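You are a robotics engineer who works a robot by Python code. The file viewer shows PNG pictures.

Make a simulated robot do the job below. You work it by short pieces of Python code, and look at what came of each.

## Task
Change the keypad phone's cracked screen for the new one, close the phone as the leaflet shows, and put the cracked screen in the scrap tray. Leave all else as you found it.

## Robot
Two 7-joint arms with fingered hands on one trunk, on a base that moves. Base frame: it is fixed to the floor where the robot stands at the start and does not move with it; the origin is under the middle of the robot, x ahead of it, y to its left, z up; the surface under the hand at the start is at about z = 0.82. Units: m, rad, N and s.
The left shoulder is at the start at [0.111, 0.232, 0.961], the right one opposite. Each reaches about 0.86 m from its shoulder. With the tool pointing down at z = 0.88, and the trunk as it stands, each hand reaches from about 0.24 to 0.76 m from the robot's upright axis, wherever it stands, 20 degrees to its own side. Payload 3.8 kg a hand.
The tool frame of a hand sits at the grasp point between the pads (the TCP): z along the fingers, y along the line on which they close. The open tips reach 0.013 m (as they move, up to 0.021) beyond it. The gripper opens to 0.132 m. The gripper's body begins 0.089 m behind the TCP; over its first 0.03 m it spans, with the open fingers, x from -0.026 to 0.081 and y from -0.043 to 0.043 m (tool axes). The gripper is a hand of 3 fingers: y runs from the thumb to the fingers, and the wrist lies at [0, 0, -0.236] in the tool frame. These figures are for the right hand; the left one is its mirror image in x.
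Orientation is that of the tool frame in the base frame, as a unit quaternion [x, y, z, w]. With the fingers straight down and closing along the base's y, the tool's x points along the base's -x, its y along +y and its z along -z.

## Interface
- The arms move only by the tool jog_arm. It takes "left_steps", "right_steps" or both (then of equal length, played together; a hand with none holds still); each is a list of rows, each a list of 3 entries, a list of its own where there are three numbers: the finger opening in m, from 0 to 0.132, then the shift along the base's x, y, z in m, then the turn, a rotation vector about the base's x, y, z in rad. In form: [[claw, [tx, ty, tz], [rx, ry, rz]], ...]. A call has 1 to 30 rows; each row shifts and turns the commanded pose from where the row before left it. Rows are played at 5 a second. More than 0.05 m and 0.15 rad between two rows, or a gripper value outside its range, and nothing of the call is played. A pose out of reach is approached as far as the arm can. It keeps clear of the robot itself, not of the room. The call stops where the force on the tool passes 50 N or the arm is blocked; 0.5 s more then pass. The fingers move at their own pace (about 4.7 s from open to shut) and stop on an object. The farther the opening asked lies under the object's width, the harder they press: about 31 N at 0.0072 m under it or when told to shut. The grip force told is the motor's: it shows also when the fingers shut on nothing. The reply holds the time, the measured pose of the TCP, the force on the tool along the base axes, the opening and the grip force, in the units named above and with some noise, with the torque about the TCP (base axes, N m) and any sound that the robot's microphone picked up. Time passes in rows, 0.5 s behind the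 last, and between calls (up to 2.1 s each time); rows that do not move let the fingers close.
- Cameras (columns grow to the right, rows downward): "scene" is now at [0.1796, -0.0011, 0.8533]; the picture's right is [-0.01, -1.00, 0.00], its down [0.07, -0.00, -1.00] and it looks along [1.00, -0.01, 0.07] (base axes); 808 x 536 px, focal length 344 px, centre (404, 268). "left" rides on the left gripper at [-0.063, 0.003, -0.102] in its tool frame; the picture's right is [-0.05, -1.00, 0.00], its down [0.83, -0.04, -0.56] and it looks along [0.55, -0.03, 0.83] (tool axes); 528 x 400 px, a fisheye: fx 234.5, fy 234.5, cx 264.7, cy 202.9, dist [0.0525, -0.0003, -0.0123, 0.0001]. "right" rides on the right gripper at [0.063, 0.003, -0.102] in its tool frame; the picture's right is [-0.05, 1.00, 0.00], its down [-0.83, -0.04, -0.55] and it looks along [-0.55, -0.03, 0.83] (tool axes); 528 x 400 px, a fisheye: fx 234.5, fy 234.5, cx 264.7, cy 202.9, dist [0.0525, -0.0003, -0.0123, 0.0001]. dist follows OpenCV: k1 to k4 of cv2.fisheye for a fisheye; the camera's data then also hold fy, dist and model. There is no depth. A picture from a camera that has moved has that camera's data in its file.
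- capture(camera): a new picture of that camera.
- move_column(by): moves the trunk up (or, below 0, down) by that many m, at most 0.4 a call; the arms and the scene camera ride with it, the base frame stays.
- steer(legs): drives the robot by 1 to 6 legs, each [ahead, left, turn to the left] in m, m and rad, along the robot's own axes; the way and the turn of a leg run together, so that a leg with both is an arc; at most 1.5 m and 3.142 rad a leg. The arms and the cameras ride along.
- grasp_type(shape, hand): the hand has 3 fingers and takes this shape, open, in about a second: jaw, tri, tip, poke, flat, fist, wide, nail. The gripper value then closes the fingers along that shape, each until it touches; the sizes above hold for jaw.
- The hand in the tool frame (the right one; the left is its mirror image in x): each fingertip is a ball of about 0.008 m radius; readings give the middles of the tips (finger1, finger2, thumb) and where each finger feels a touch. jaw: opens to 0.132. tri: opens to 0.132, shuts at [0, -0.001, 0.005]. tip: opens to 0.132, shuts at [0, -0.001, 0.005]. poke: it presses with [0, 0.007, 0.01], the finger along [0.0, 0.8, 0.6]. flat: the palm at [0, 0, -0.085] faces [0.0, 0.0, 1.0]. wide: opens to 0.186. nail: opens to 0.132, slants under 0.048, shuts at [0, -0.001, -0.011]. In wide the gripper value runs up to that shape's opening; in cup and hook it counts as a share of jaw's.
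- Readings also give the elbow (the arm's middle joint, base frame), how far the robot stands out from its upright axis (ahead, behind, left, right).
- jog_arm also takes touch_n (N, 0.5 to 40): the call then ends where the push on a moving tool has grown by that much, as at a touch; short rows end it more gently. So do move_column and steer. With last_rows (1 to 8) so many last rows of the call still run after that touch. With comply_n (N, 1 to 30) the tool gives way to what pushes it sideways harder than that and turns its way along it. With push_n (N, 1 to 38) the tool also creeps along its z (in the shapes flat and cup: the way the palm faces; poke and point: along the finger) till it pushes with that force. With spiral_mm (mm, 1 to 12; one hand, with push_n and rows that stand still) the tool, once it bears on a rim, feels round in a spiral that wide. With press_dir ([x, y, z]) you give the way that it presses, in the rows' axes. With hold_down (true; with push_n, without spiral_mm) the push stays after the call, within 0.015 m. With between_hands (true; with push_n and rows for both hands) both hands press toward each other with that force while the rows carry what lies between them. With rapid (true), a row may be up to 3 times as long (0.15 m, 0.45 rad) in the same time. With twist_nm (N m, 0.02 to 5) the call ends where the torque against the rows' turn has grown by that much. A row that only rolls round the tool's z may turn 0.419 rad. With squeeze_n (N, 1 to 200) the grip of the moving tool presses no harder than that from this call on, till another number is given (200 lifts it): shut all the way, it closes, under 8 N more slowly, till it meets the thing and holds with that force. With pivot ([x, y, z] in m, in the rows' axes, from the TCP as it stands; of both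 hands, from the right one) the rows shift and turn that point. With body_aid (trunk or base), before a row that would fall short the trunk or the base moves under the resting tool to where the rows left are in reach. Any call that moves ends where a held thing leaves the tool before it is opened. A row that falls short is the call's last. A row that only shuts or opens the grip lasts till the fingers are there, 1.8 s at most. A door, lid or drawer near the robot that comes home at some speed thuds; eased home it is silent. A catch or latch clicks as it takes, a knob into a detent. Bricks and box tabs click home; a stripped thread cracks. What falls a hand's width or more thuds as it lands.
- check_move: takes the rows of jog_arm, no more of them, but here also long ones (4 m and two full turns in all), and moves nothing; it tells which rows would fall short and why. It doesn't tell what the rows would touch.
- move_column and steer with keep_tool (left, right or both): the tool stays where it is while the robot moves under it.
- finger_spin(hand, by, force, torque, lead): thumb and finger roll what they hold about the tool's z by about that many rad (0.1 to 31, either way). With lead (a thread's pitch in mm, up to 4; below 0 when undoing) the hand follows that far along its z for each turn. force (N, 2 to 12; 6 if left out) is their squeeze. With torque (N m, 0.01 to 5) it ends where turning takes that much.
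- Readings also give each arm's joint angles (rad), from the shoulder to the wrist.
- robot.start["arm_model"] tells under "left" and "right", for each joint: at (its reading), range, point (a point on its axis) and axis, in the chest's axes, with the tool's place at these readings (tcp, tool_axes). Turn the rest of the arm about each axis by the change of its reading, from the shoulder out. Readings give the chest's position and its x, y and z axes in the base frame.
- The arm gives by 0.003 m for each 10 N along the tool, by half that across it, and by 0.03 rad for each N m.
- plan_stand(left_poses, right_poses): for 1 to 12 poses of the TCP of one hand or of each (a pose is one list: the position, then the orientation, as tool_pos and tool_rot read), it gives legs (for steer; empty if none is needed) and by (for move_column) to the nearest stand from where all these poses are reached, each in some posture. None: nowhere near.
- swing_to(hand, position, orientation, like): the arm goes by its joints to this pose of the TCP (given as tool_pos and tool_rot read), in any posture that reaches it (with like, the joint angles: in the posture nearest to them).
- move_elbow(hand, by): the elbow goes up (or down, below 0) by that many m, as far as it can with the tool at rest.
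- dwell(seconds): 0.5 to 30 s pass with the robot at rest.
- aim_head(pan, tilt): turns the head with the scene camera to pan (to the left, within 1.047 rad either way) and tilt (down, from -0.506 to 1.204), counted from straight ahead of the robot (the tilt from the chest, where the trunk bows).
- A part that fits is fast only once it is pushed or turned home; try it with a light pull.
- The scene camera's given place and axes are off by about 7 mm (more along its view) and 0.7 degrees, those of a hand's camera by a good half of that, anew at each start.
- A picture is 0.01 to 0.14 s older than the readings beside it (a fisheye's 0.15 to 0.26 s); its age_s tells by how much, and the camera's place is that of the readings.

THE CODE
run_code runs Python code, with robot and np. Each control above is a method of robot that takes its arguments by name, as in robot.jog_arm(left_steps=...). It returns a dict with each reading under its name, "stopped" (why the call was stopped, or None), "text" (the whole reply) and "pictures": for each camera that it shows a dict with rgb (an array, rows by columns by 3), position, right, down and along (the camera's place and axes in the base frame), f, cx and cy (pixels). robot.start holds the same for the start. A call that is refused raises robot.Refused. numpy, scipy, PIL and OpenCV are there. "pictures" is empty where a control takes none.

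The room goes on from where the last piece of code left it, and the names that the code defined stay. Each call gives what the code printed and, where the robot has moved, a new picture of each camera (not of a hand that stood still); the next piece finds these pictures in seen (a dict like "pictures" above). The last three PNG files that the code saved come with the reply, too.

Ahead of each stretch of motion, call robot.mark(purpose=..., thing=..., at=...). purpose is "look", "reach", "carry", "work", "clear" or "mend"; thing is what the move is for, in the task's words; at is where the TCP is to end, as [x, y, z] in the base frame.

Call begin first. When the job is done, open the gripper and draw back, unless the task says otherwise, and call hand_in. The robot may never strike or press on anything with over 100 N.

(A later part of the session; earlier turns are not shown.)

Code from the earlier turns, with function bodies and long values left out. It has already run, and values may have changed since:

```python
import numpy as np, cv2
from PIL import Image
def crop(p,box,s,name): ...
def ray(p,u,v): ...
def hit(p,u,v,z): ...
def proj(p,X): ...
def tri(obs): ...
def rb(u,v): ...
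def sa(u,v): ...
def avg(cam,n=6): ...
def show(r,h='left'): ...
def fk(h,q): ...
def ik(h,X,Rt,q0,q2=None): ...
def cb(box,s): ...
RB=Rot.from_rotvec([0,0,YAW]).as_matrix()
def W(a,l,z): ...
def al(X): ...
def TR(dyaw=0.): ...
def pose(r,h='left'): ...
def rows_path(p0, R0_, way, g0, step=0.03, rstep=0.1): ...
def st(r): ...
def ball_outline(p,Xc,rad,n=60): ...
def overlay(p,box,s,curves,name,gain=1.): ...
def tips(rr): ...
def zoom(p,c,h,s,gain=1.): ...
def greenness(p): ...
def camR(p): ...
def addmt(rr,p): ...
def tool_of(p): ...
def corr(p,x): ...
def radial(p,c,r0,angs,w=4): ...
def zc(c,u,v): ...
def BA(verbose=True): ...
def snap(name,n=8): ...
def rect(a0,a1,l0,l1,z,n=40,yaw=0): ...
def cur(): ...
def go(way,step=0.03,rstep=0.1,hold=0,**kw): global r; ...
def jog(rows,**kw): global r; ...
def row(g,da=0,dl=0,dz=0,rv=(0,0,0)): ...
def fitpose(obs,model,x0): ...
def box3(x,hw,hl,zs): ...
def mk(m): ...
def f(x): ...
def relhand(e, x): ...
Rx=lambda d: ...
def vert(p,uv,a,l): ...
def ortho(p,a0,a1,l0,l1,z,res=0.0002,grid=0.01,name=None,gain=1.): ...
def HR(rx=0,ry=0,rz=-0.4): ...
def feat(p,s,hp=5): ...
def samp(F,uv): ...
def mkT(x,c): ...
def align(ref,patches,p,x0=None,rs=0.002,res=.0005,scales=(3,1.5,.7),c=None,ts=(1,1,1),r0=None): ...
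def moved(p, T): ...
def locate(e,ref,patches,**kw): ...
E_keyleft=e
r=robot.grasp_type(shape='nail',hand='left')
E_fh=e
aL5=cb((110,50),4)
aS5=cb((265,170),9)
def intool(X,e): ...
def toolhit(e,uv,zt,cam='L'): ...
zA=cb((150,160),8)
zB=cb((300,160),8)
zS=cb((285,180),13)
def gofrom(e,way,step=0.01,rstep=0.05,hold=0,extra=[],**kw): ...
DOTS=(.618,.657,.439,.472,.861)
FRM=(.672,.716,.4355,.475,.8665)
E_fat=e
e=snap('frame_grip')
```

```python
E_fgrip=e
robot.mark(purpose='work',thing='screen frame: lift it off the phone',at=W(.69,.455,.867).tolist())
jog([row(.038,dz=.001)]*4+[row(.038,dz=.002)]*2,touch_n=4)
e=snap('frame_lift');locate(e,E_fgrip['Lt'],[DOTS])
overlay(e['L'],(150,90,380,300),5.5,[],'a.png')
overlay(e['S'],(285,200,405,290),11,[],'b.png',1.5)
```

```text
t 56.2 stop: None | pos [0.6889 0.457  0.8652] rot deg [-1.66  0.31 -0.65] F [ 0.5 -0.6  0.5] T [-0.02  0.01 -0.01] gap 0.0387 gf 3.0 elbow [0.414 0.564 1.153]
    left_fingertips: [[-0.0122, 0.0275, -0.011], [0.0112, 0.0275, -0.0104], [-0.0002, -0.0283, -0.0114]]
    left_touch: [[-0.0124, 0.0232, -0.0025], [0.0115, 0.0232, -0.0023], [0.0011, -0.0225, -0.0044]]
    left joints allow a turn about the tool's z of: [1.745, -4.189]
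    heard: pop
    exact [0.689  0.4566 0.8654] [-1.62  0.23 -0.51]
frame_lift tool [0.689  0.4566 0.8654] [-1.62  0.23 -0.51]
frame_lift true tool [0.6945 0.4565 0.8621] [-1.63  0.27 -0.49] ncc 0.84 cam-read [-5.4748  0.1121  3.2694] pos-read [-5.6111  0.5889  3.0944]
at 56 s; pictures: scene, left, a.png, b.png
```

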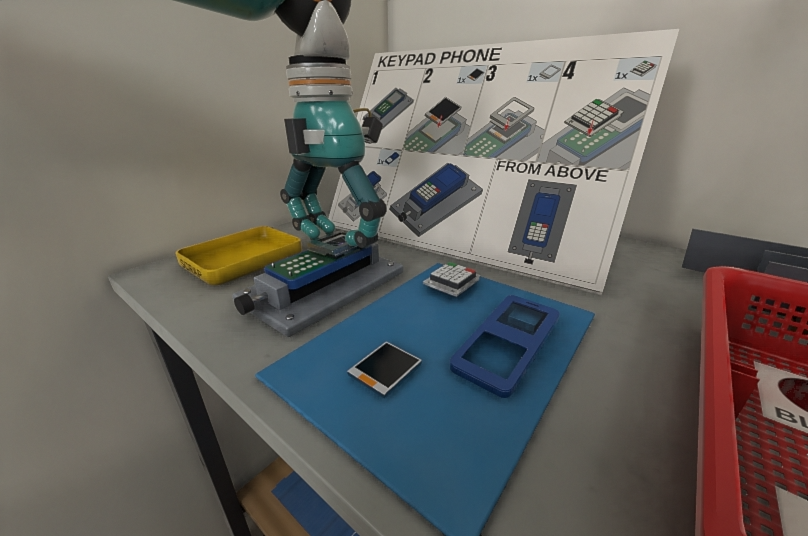

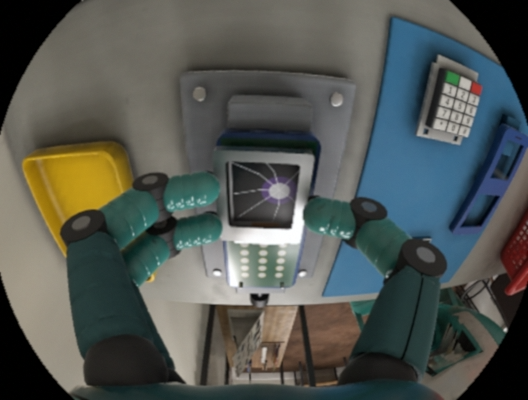

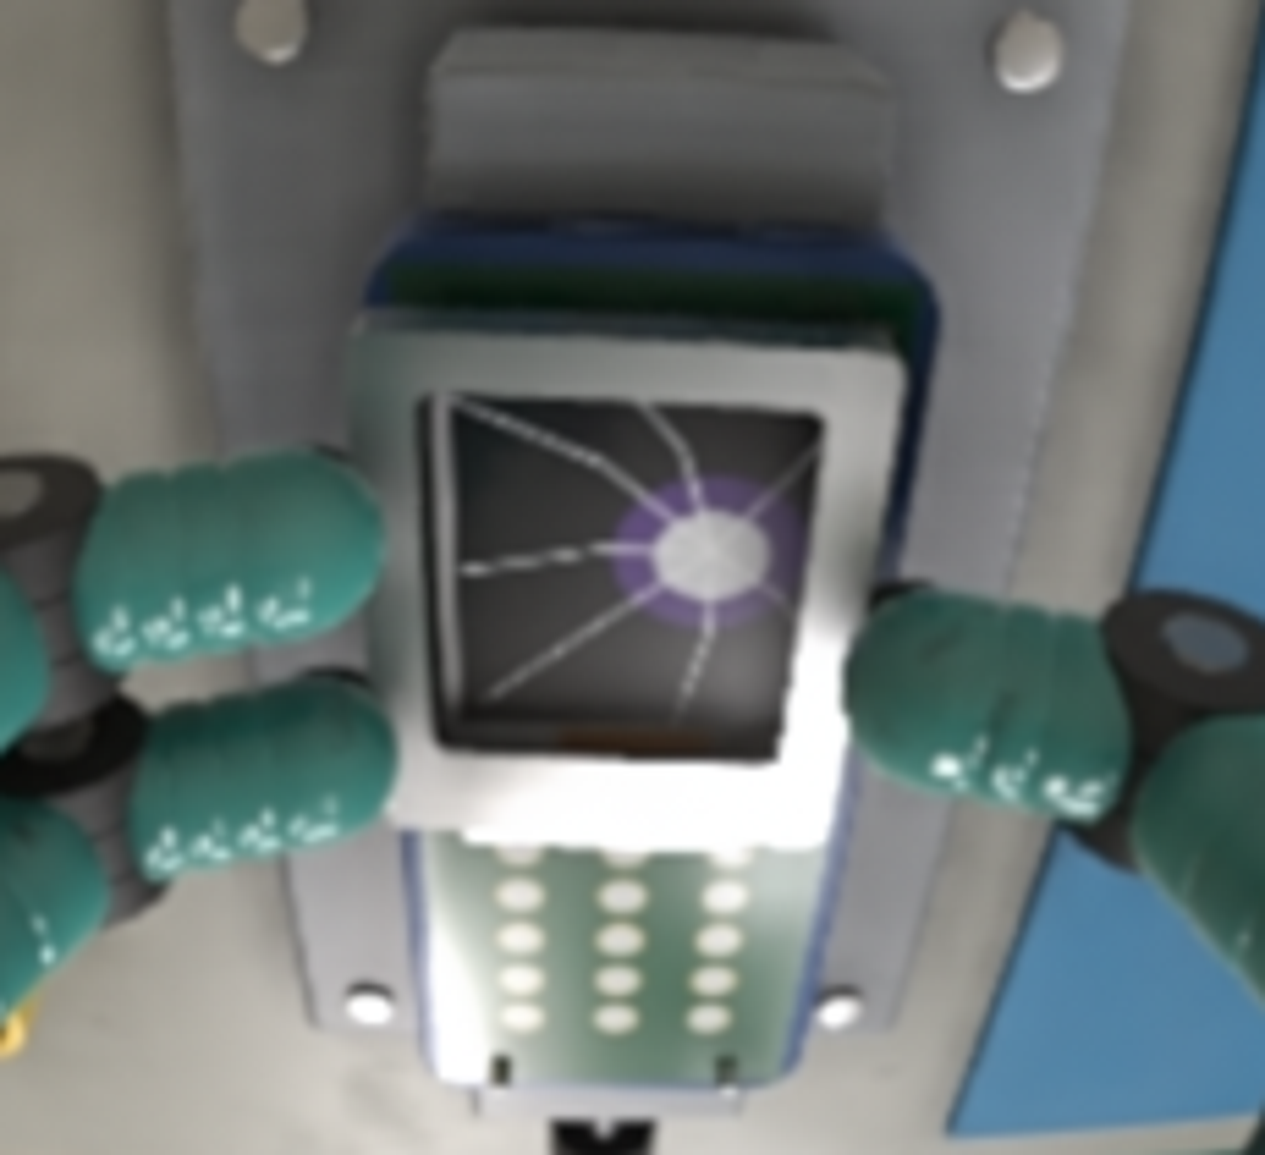

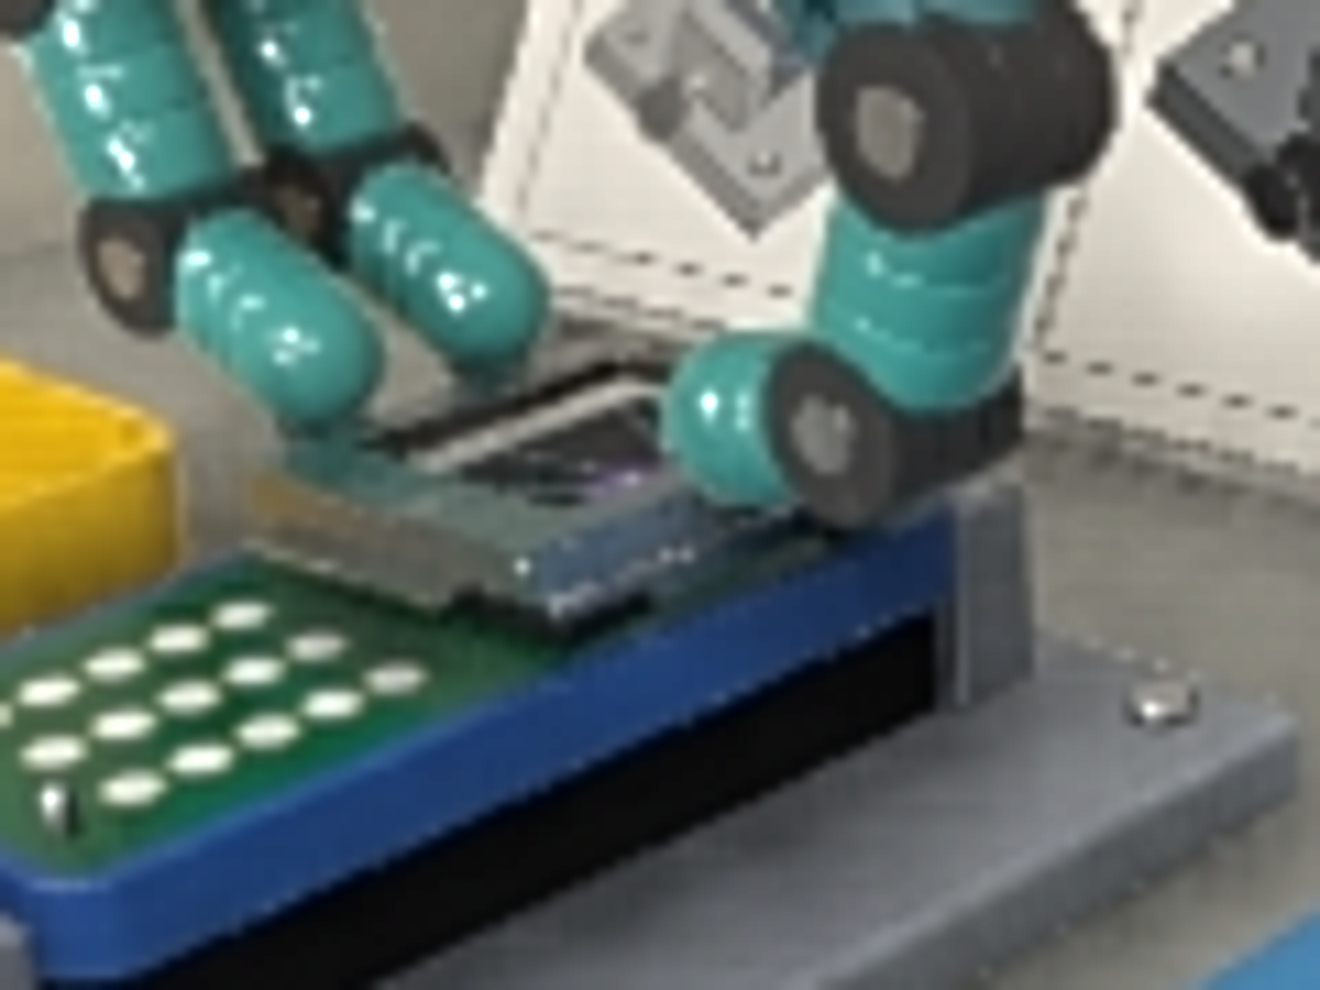

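```python
def toolhitx(e,uv,xt,cam='L'):
    p=e[cam];d=ray(p,*uv)@e['R'];o=intool(p['position'],e);return o+d*(xt-o[0])/d[0]
for w in(.010,.012):
    print(w,'f DIP',toolhitx(E_fh,aL5(128,520),-.012-w),toolhitx(E_fh,aS5(258,262),.012+w,'S'),'th DIP',toolhitx(E_fh,aL5(1073,632),-w),toolhitx(E_fh,aS5(905,413),w,'S'),'bottom',toolhitx(E_fh,aS5(915,488),w-.001,'S'),'th PIP',toolhitx(E_fh,aS5(950,130),w+.002,'S'))
ortho(E_keyleft['L'],.52,.80,.18,.44,.829,res=.0003,name='a.png',gain=1.2)
ortho(e['S'],.52,.80,.18,.44,.829,res=.0003,name='b.png',gain=1.3)
```

```text
0.01 f DIP [-0.022   0.0506 -0.0237] [ 0.022   0.0468 -0.0232] th DIP [-0.01   -0.0517 -0.0201] [ 0.01   -0.055  -0.0209] bottom [ 0.009  -0.0549 -0.0119] th PIP [ 0.012  -0.0658 -0.0539]
0.012 f DIP [-0.024   0.0484 -0.0273] [ 0.024   0.0437 -0.0241] th DIP [-0.012  -0.0497 -0.0231] [ 0.012  -0.057  -0.0218] bottom [ 0.011  -0.0569 -0.0129] th PIP [ 0.014  -0.0677 -0.0545]
at 56 s; pictures: a.png, b.png
```

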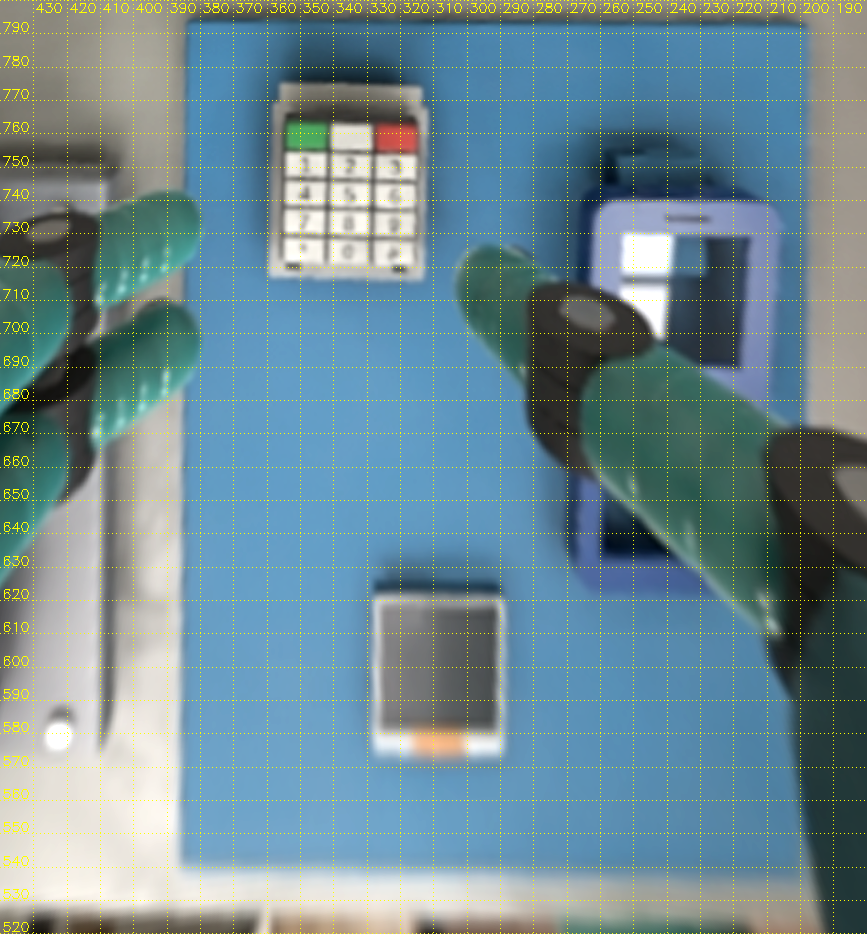

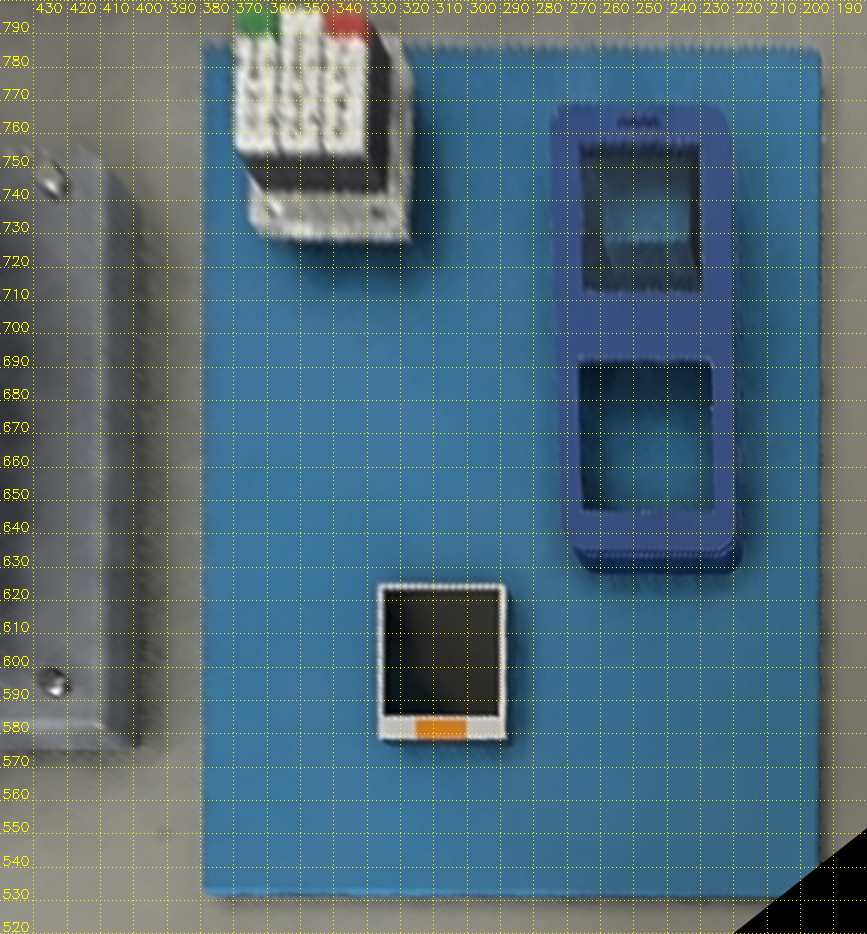

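```python
E_flift=e
robot.mark(purpose='carry',thing='screen frame to the mat',at=W(.675,.345,.826).tolist())
jog([row(.033,dz=.002),row(.033,dz=.003),row(.033,dz=.004)])
if r['stopped'] is None and r['left_finger_gap']>.036:
    go([(W(.688,.45,.884),HR(-1,0),.033),(W(.68,.39,.884),HR(0,0),.033),(W(.675,.349,.862),HR(.5,0),.033),(W(.675,.345,.836),HR(.5,0),.033)],step=.014)
e=snap('frame_over_mat')
overlay(e['L'],(150,90,380,300),5.5,[],'a.png')
overlay(e['S'],(340,250,490,360),8,[],'b.png',1.5)
overlay(e['S'],(290,215,390,285),12,[],'c.png',1.5)
```

```text
t 57.3 stop: None | pos [0.6897 0.4551 0.8748] rot deg [-1.77  0.27 -0.65] F [0.5 1.1 0.6] T [-0.06 -0.02  0.  ] gap 0.0385 gf 4.9 elbow [0.411 0.562 1.157]
    left_fingertips: [[-0.0122, 0.0275, -0.011], [0.0112, 0.0275, -0.0104], [-0.0002, -0.0283, -0.0114]]
    left_touch: [[-0.0111, 0.0231, -0.0027], [0.0113, 0.0228, -0.0038], [-0.0005, -0.0218, -0.0042]]
    left joints allow a turn about the tool's z of: [1.745, -4.189]
    exact [0.6894 0.4562 0.8738] [-1.63  0.13 -0.59]
t 60.0 stop: None | pos [0.6745 0.3432 0.8375] rot deg [ 0.29  0.21 -0.04] F [ 0.2 -0.3 -0.2] T [ 0.02 -0.01 -0.02] gap 0.0386 gf 4.8 elbow [0.452 0.528 1.137]
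    left_fingertips: [[-0.0122, 0.0275, -0.011], [0.0112, 0.0275, -0.0104], [-0.0002, -0.0283, -0.0114]]
    left_touch: [[-0.0107, 0.0226, -0.0026], [0.0118, 0.0232, -0.0028], [-0.0001, -0.0216, -0.0037]]
    left joints allow a turn about the tool's z of: [2.094, -3.84]
    exact [0.6756 0.3428 0.8379] [ 0.34  0.3  -0.12]
frame_over_mat tool [0.6756 0.3428 0.8379] [ 0.34  0.3  -0.12]
at 60 s; pictures: scene, left, a.png, b.png, c.png
```

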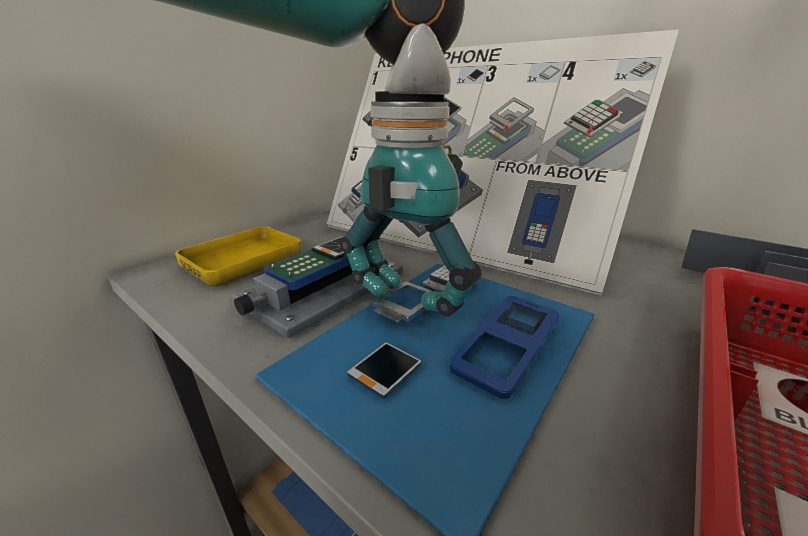

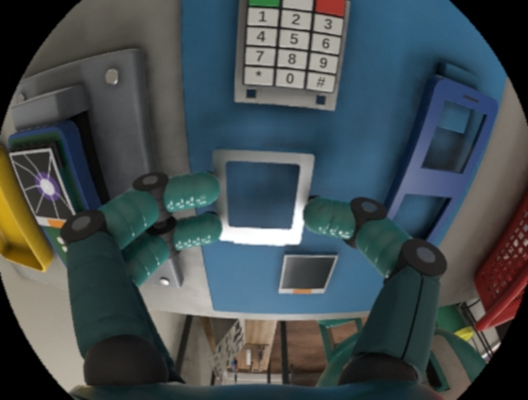

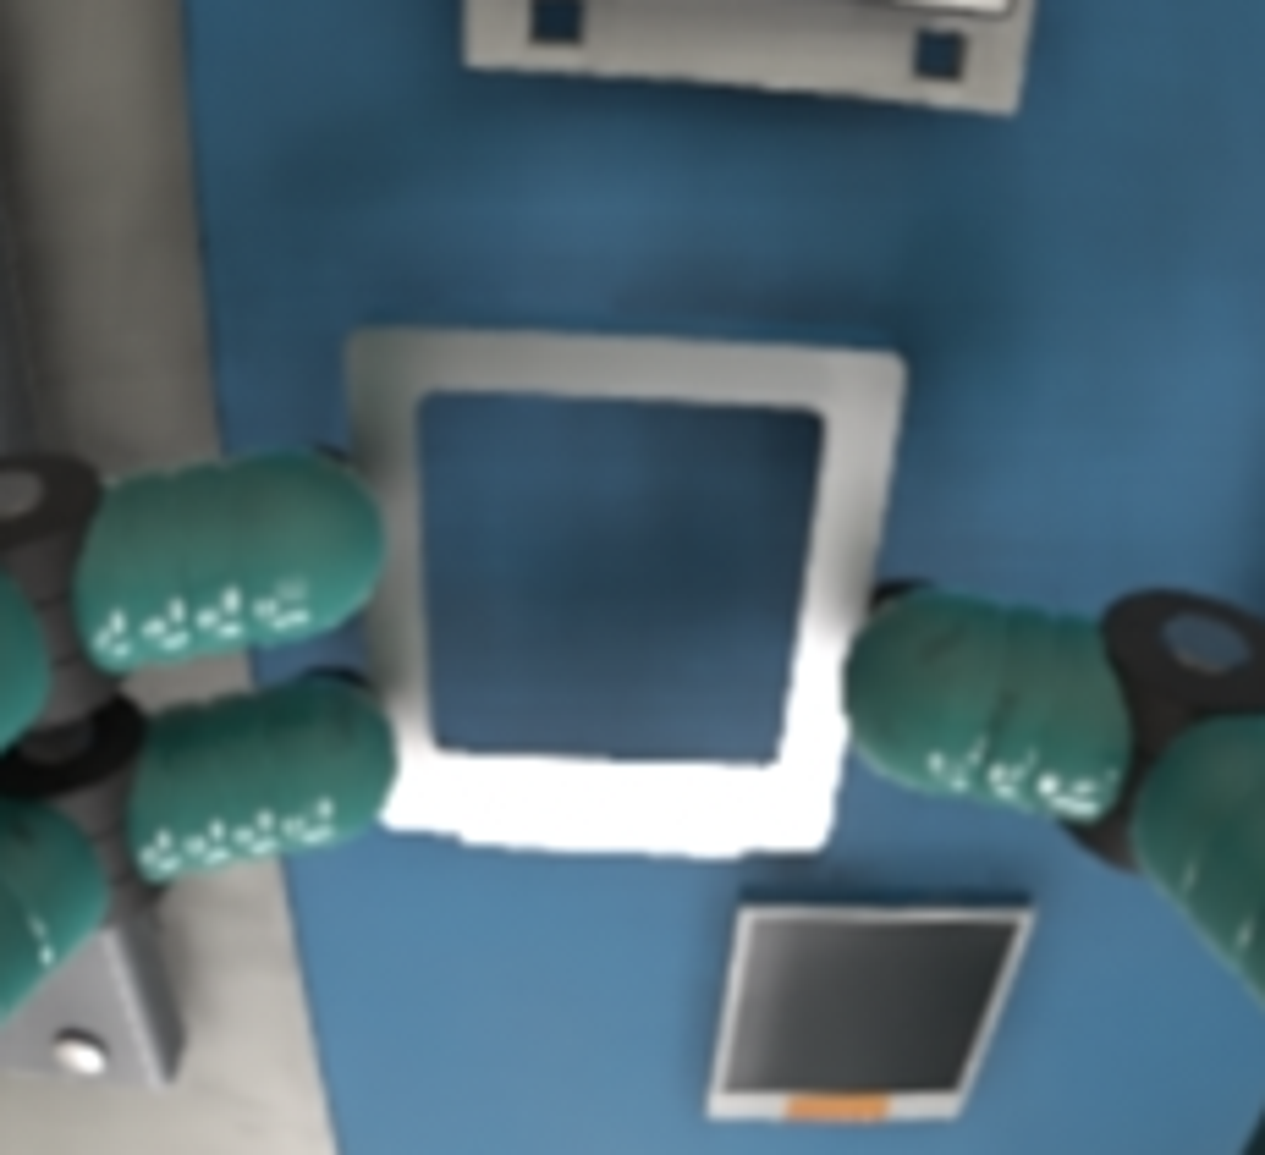

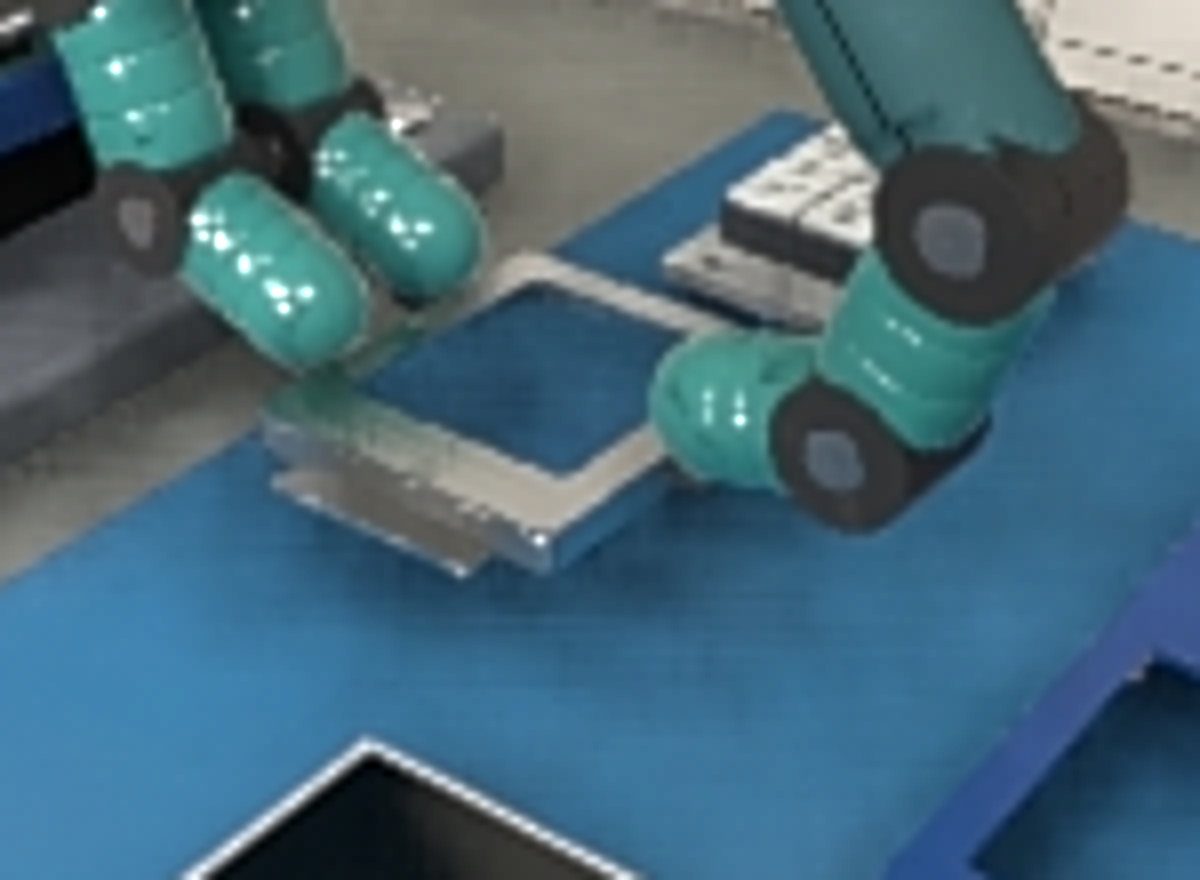

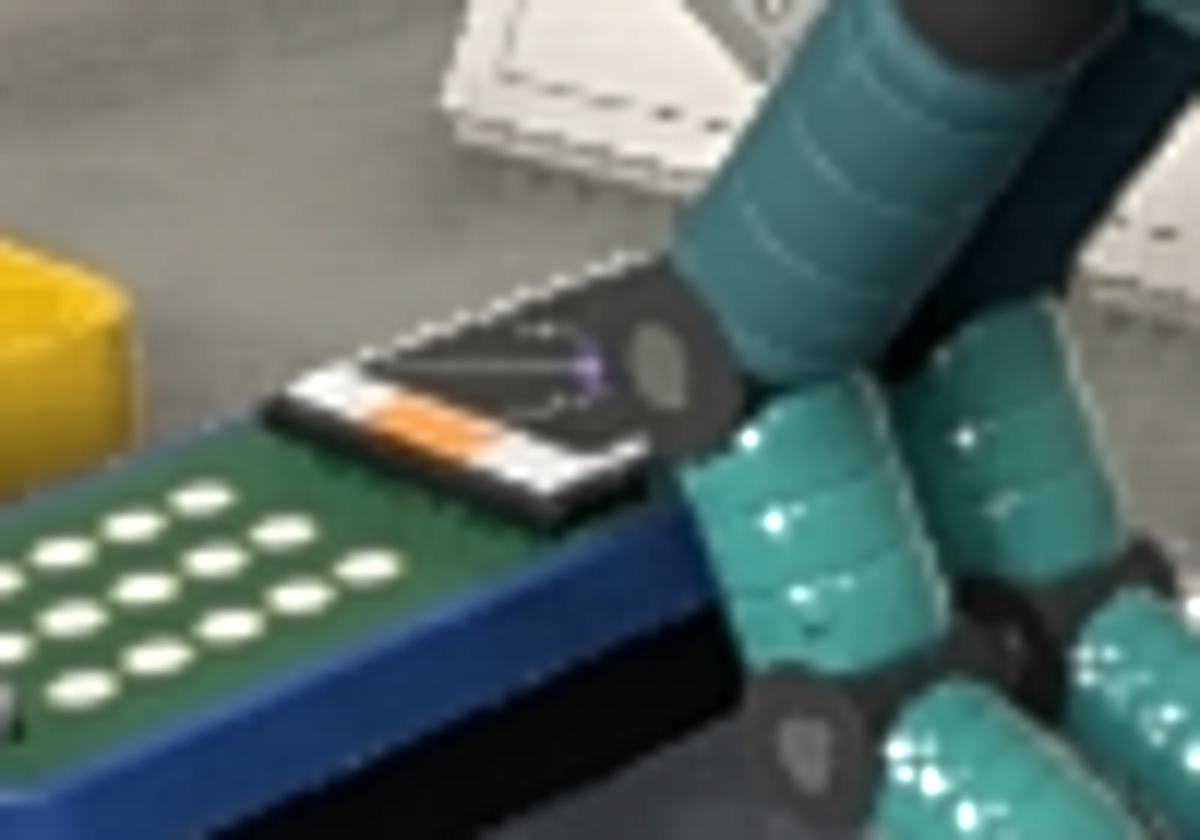

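```python
E_fmat=e
jog([row(.033,0,.0007,-.003)]*3+[row(.033,dz=-.001)]*7,touch_n=1.8)
e=snap('frame_down');E_fdown=e
overlay(e['S'],(340,250,490,360),8,[],'c.png',1.5)
if al(e['t'])[2]<.829:
    robot.mark(purpose='clear',thing='screen frame',at=W(.675,.345,.85).tolist())
    jog([row(.047),row(.047),row(.047,dz=.002),row(.047,dz=.008),row(.047,dz=.012)])
    e=snap('frame_left');E_fleft=e
    robot.mark(purpose='reach',thing='cracked screen',at=W(.692,.4555,.86).tolist())
    go([(W(.678,.355,.875),HR(),.045),(W(.686,.41,.888),HR(),.045),(W(.6915,.4555,.885),HR(0,0,-.3),.045),(W(.6915,.4555,.875),HR(0,0,-.3),.045)],step=.016,hold=2)
    e=snap('old_hover')
    overlay(e['L'],(150,70,380,280),5.5,[],'a.png')
    overlay(e['S'],(285,195,405,285),11,[],'b.png',1.5)
```

```text
t 62.2 stop: stopped in row 8 (left hand): the force on the tool changed by as much as was asked; the commanded pose now lies on the row's line, as far along as the tool got | pos [0.6747 0.3465 0.8245] rot deg [ 0.29  0.21 -0.04] F [-1.1  0.5  1.3] T [ 0.04 -0.07  0.02] gap 0.0387 gf 5.2 elbow [0.451 0.529 1.131]
    left_fingertips: [[-0.0122, 0.0275, -0.011], [0.0112, 0.0275, -0.0104], [-0.0002, -0.0283, -0.0114]]
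    left_touch: [[-0.0123, 0.0226, -0.0042], [0.0162, 0.0227, -0.0036], [-0.0005, -0.0225, -0.0038]]
    left joints allow a turn about the tool's z of: [2.094, -3.84]
    stopped in row 8 (left hand): the force on the tool changed by as much as was asked; the commanded pose now lies on the row's line, as far along as the tool got
    exact [0.6748 0.3466 0.825 ] [ 0.38  0.22 -0.12]
frame_down tool [0.6748 0.3466 0.825 ] [ 0.38  0.22 -0.12]
t 64.4 stop: None | pos [0.6737 0.3456 0.8467] rot deg [ 0.29  0.21 -0.04] F [0.7 0.5 0.2] T [ 0.02 -0.02  0.01] gap 0.0484 gf 0.1 elbow [0.447 0.529 1.144]
    left_fingertips: [[-0.0116, 0.0311, -0.0105], [0.0118, 0.0309, -0.0108], [0.0004, -0.0319, -0.0118]]
    left joints allow a turn about the tool's z of: [2.094, -3.84]
    exact [0.6731 0.3466 0.8464] [ 0.33  0.2  -0.14]
frame_left tool [0.6731 0.3466 0.8464] [ 0.33  0.2  -0.14]
t 66.9 stop: None | pos [0.6926 0.455  0.8762] rot deg [-0.04 -0.25 -0.29] F [ 0.6  0.2 -0.5] T [ 0.01 -0.    0.02] gap 0.0431 gf 0.1 elbow [0.418 0.56  1.159]
    left_mean force: [0.08, 0.0, -0.13]
    left_fingertips: [[-0.0115, 0.0299, -0.0115], [0.0119, 0.03, -0.0108], [0.0004, -0.0319, -0.0118]]
    left joints allow a turn about the tool's z of: [1.745, -4.014]
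    exact [0.6915 0.4547 0.8757] [-0.07 -0.18 -0.15]
old_hover tool [0.6915 0.4547 0.8757] [-0.07 -0.18 -0.15]
at 67 s; pictures: scene, left, c.png, a.png, b.png
```

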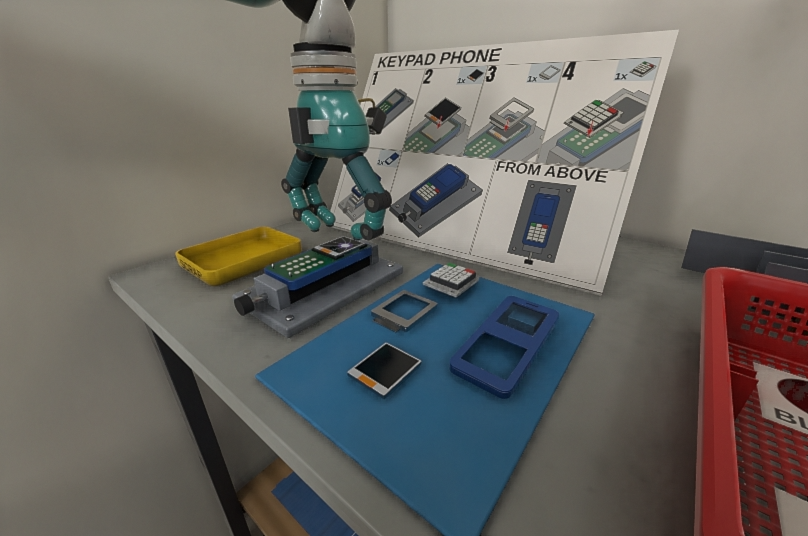

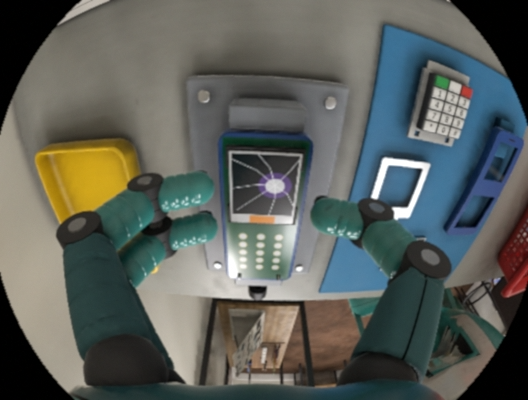

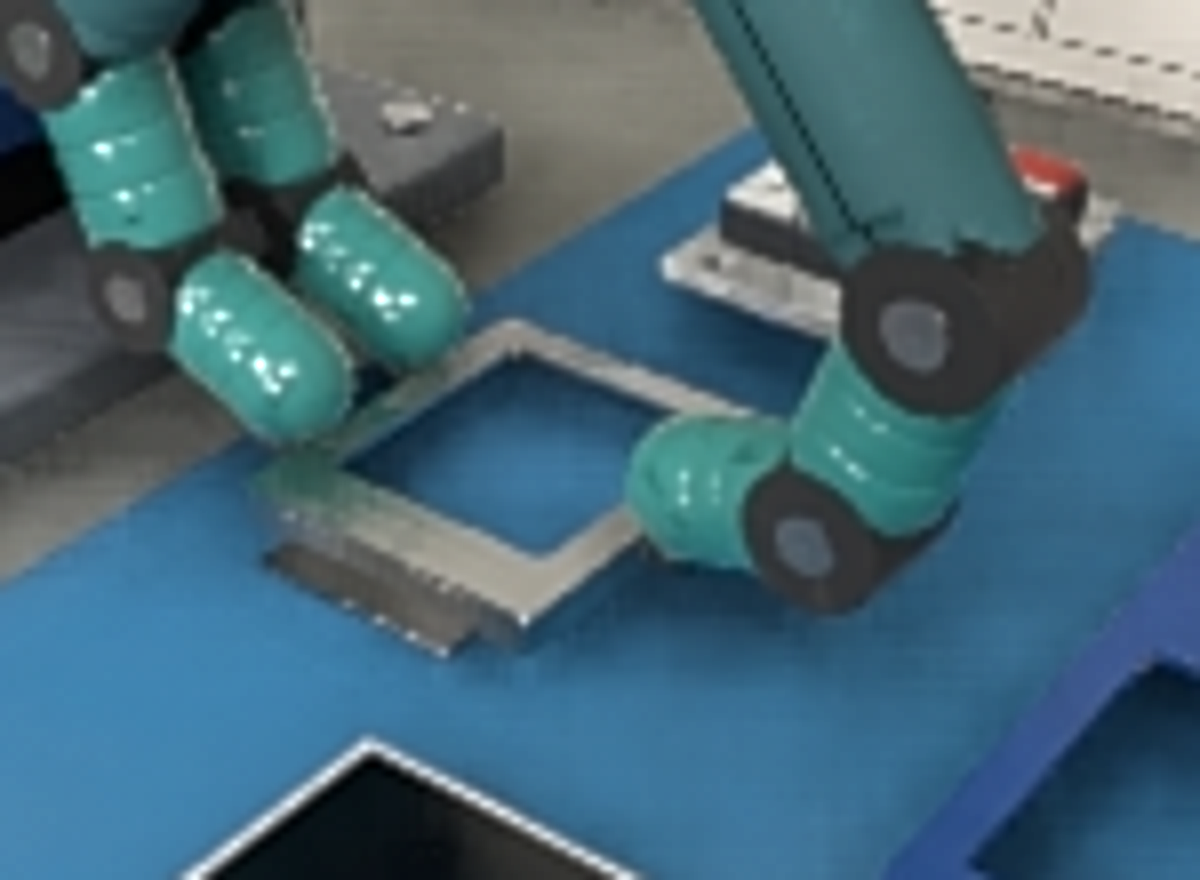

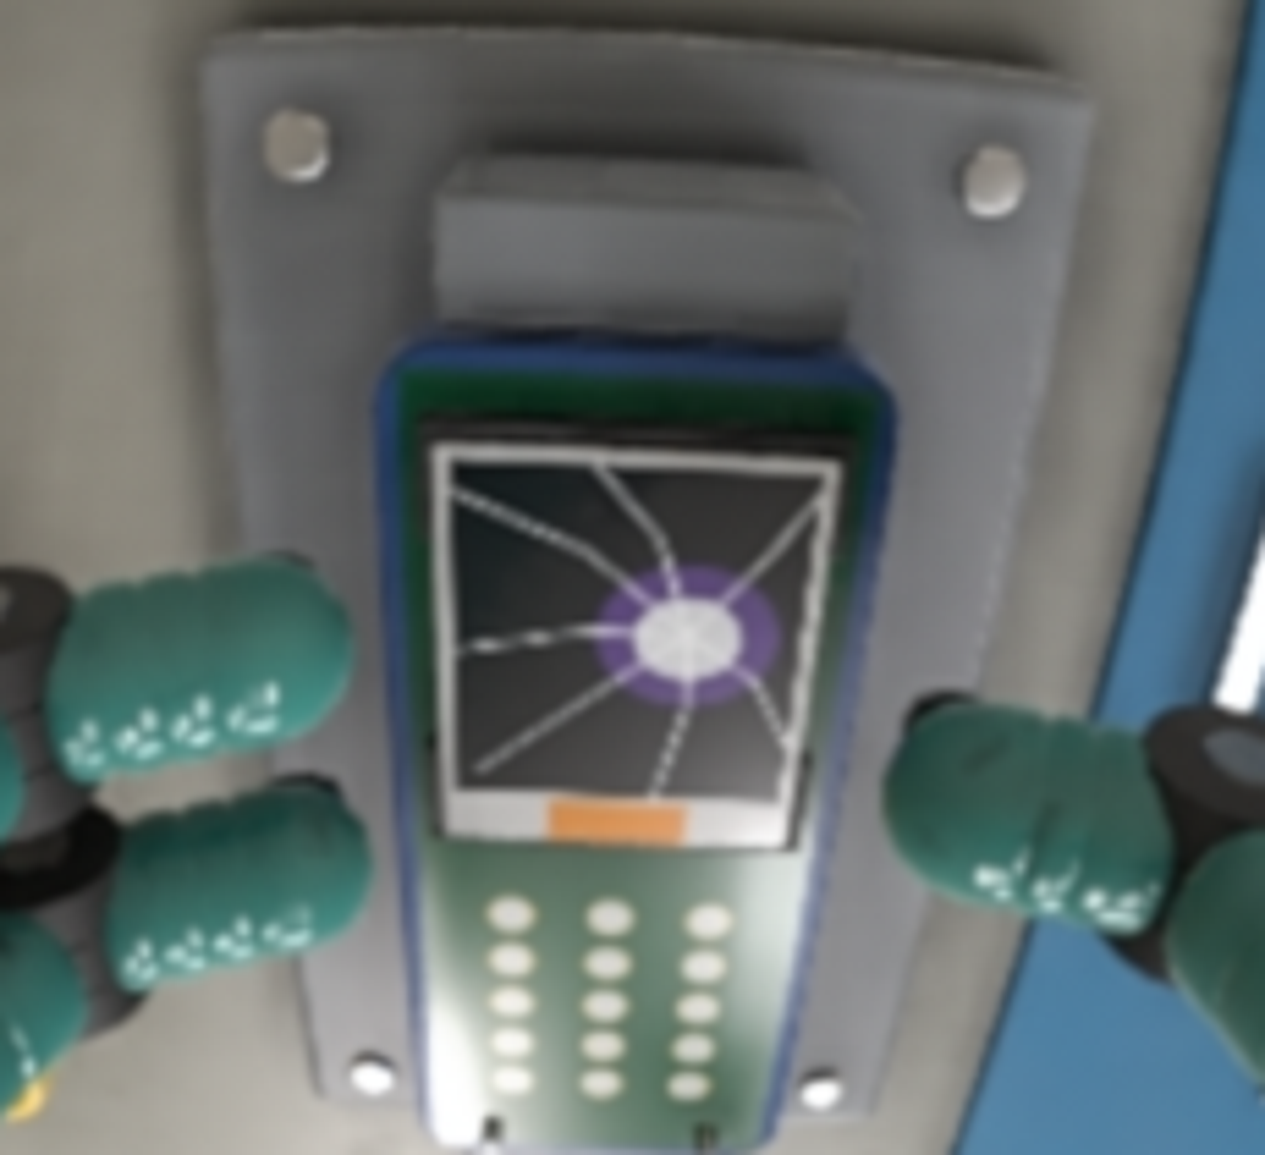

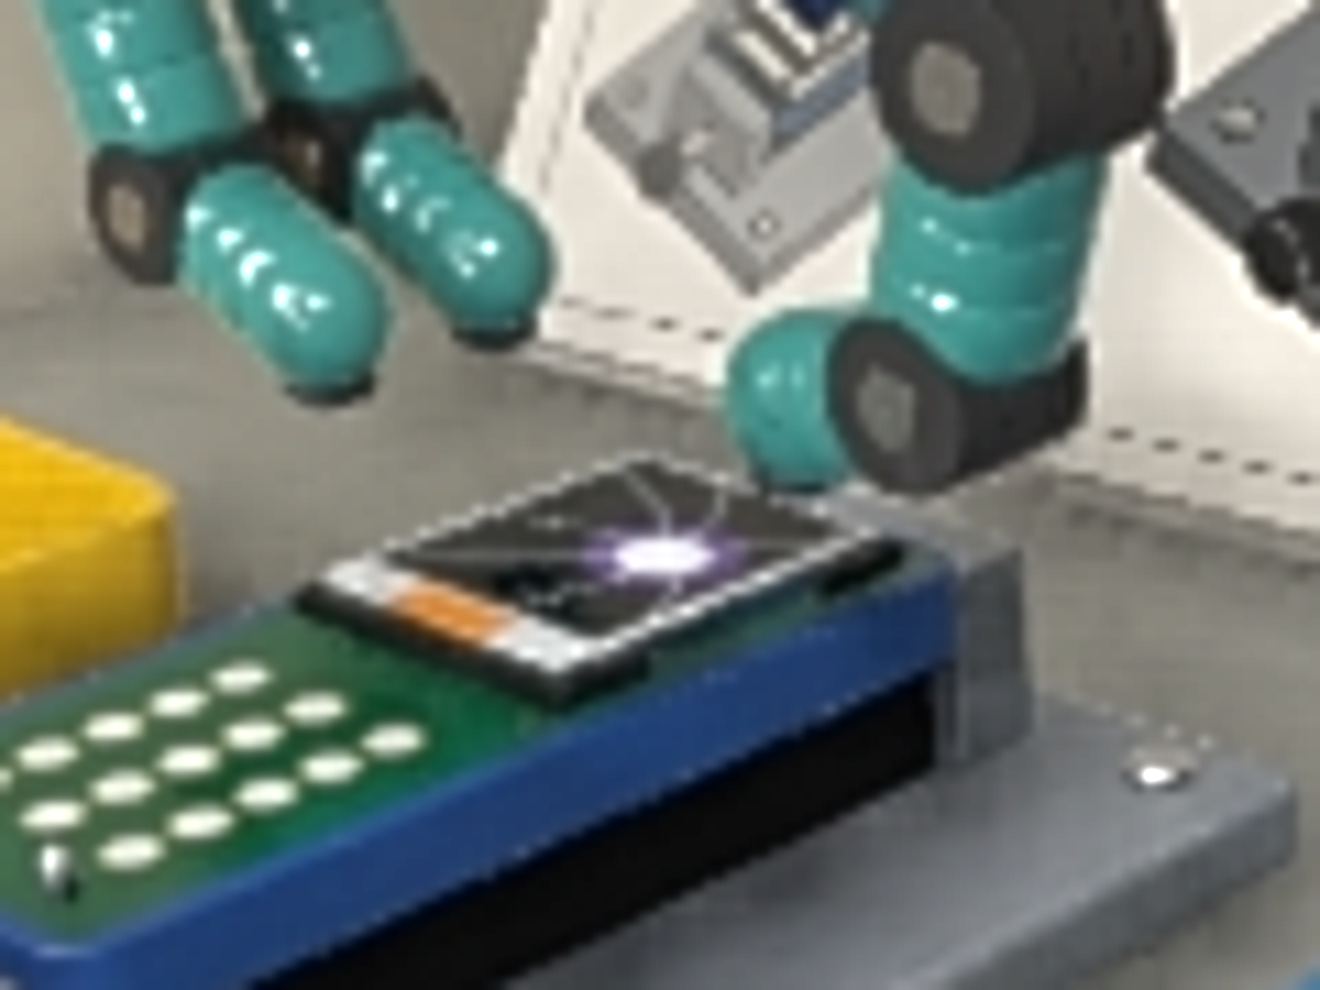

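```python
e=snap('old_hover2',16);E_oh=e
SCR2=(.678,.711,.4405,.4705,.8655)
locate(e,E_fat['Lt'],[DOTS,SCR2]);locate(e,E_fh['Lt'],[DOTS,SCR2])
ortho(e['Lt'],.655,.73,.425,.486,.8655,res=.00008,name='a.png',gain=1.4,grid=.005)
def side(p,a0,a1,z0,z1,l,res=.00008,gain=1.8,name=None):
    A=np.arange(a0,a1,res);Z=np.arange(z1,z0,-res);AA,ZZ=np.meshgrid(A,Z)
    uv=proj(p,np.stack([AA,AA*0+l,ZZ],-1)@RB.T).astype(np.float32)
    o=np.clip(cv2.remap(p['rgb'],uv[...,0],uv[...,1],cv2.INTER_CUBIC)*gain,0,255).astype(np.uint8)
    for z in np.arange(np.ceil(z0/.002)*.002,z1,.002):
        y=int(round((z1-z)/res))
        if y<o.shape[0]: o[y,::8]=(255,255,0);cv2.putText(o,'%.0f'%(z*1000),(2,y+4),0,0.45,(255,255,0),1)
    for a in np.arange(np.ceil(a0/.01)*.01,a1,.01):
        x=int(round((a-a0)/res))
        if x<o.shape[1]: o[::8,x]=(255,255,0);cv2.putText(o,'%.0f'%(a*1000),(x+2,12),0,0.45,(255,255,0),1)
    if name: Image.fromarray(o).save(name)
    return o
Image.fromarray(np.vstack([side(e['S'],.65,.735,.85,.875,.4345,gain=2.2),side(e['S'],.65,.735,.85,.875,.4363,gain=2.2),side(E_fleft['L'],.65,.735,.85,.875,.4345,gain=2)])).save('b.png')
```

```text
old_hover2 tool [0.6915 0.4547 0.8757] [-0.07 -0.18 -0.15]
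old_hover2 true tool [0.6934 0.4552 0.8759] [-0.07 -0.12 -0.18] ncc 0.96 cam-read [-1.9556 -0.4956 -0.1665] pos-read [-0.8474 -0.1806  0.3297]
old_hover2 true tool [0.6936 0.4552 0.8762] [-0.06 -0.14 -0.13] ncc 0.97 cam-read [-2.1688 -0.5464 -0.4806] pos-read [-1.0606 -0.2314  0.0155]
at 67 s; pictures: a.png, b.png
```

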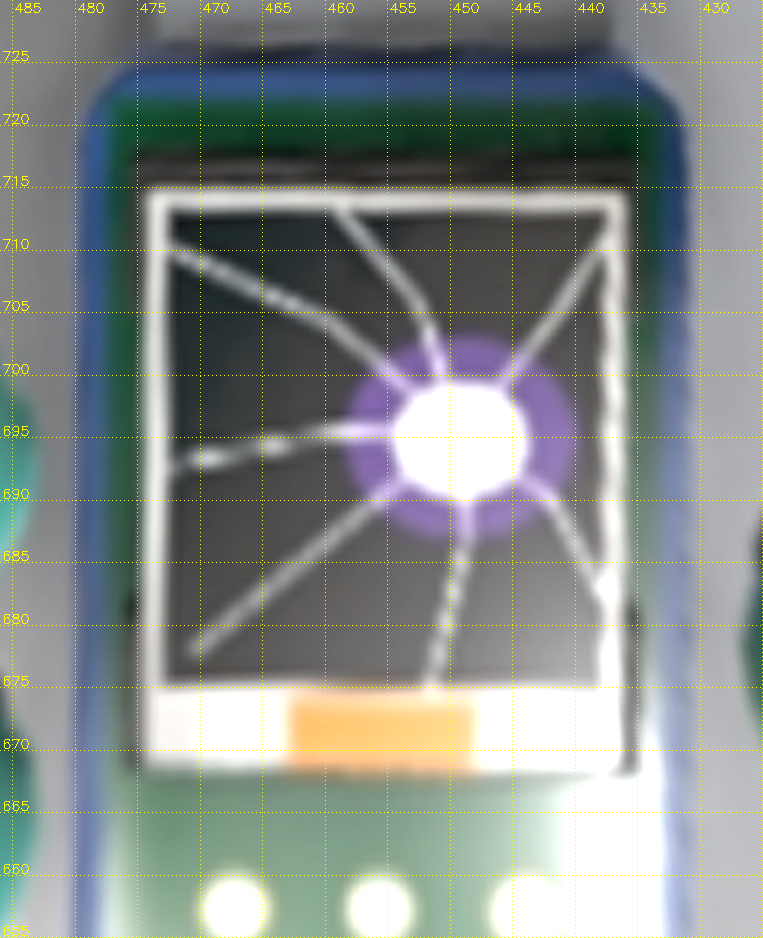

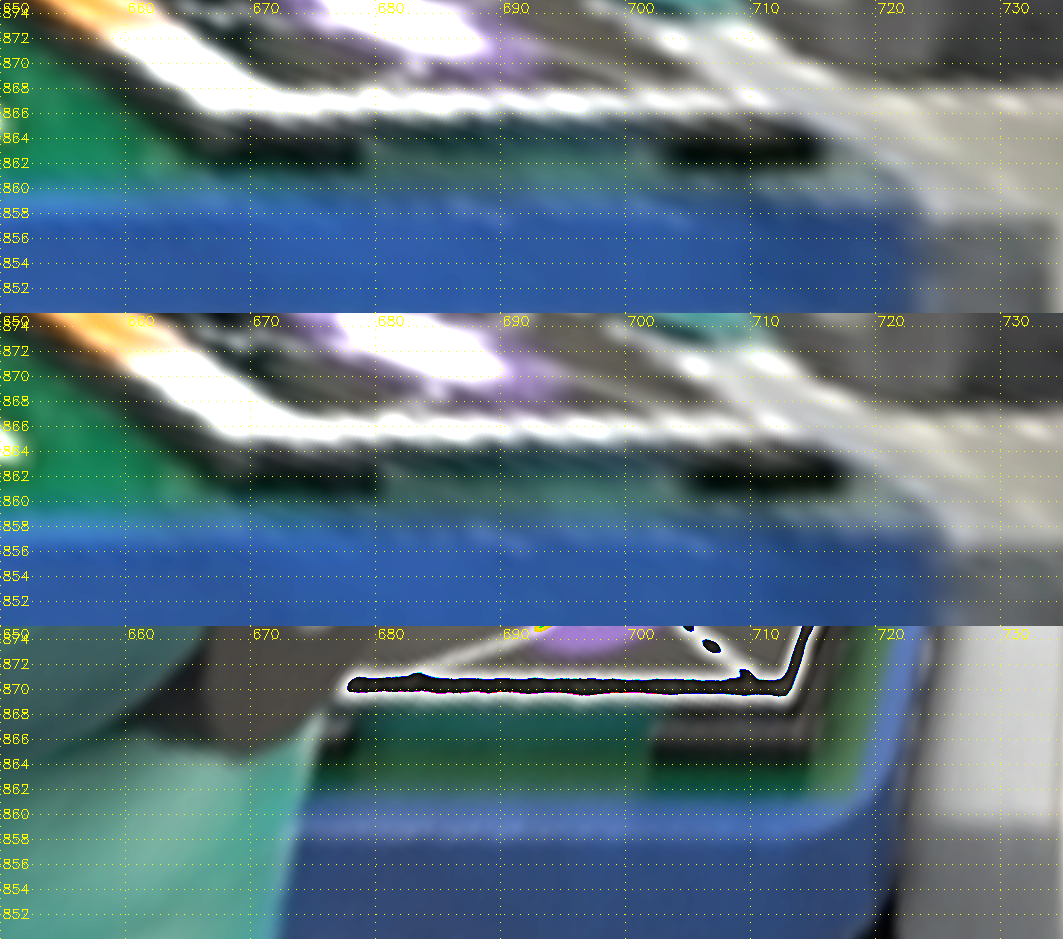

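```python
gofrom(e,[(W(.6916,.455,.868),HR(4,0,-.3),.037),(W(.6916,.455,.863),HR(4,0,-.3),.037)],step=.003,rstep=.025,extra=[row(.037,dz=-.0008)]*7,touch_n=1.8)
e=snap('old_at');locate(e,E_oh['Lt'],[DOTS,SCR2])
overlay(e['L'],(170,110,360,290),6.5,[],'a.png',1.3)
overlay(e['S'],(285,200,405,290),11,[],'b.png',1.5)
```

```text
t 69.6 stop: None | pos [0.691  0.4546 0.8597] rot deg [ 3.99 -0.04 -0.54] F [-0.3  0.5  0.5] T [-0.07  0.05 -0.02] gap 0.0372 gf 0.1 elbow [0.422 0.556 1.153]
    left_fingertips: [[-0.0124, 0.0267, -0.0107], [0.0113, 0.0265, -0.0111], [-0.0003, -0.0275, -0.0121]]
    left_touch: [-, -, [0.0, -0.0247, -0.0028]]
    left joints allow a turn about the tool's z of: [1.92, -4.014]
    exact [0.6902 0.4543 0.8579] [ 4.13  0.12 -0.47]
old_at tool [0.6902 0.4543 0.8579] [ 4.13  0.12 -0.47]
old_at true tool [0.6914 0.4548 0.8586] [ 4.13  0.2  -0.52] ncc 0.90 cam-read [-1.16   -0.4669 -0.6832] pos-read [-0.3925 -0.1928  1.1225]
at 70 s; pictures: scene, left, a.png, b.png
```

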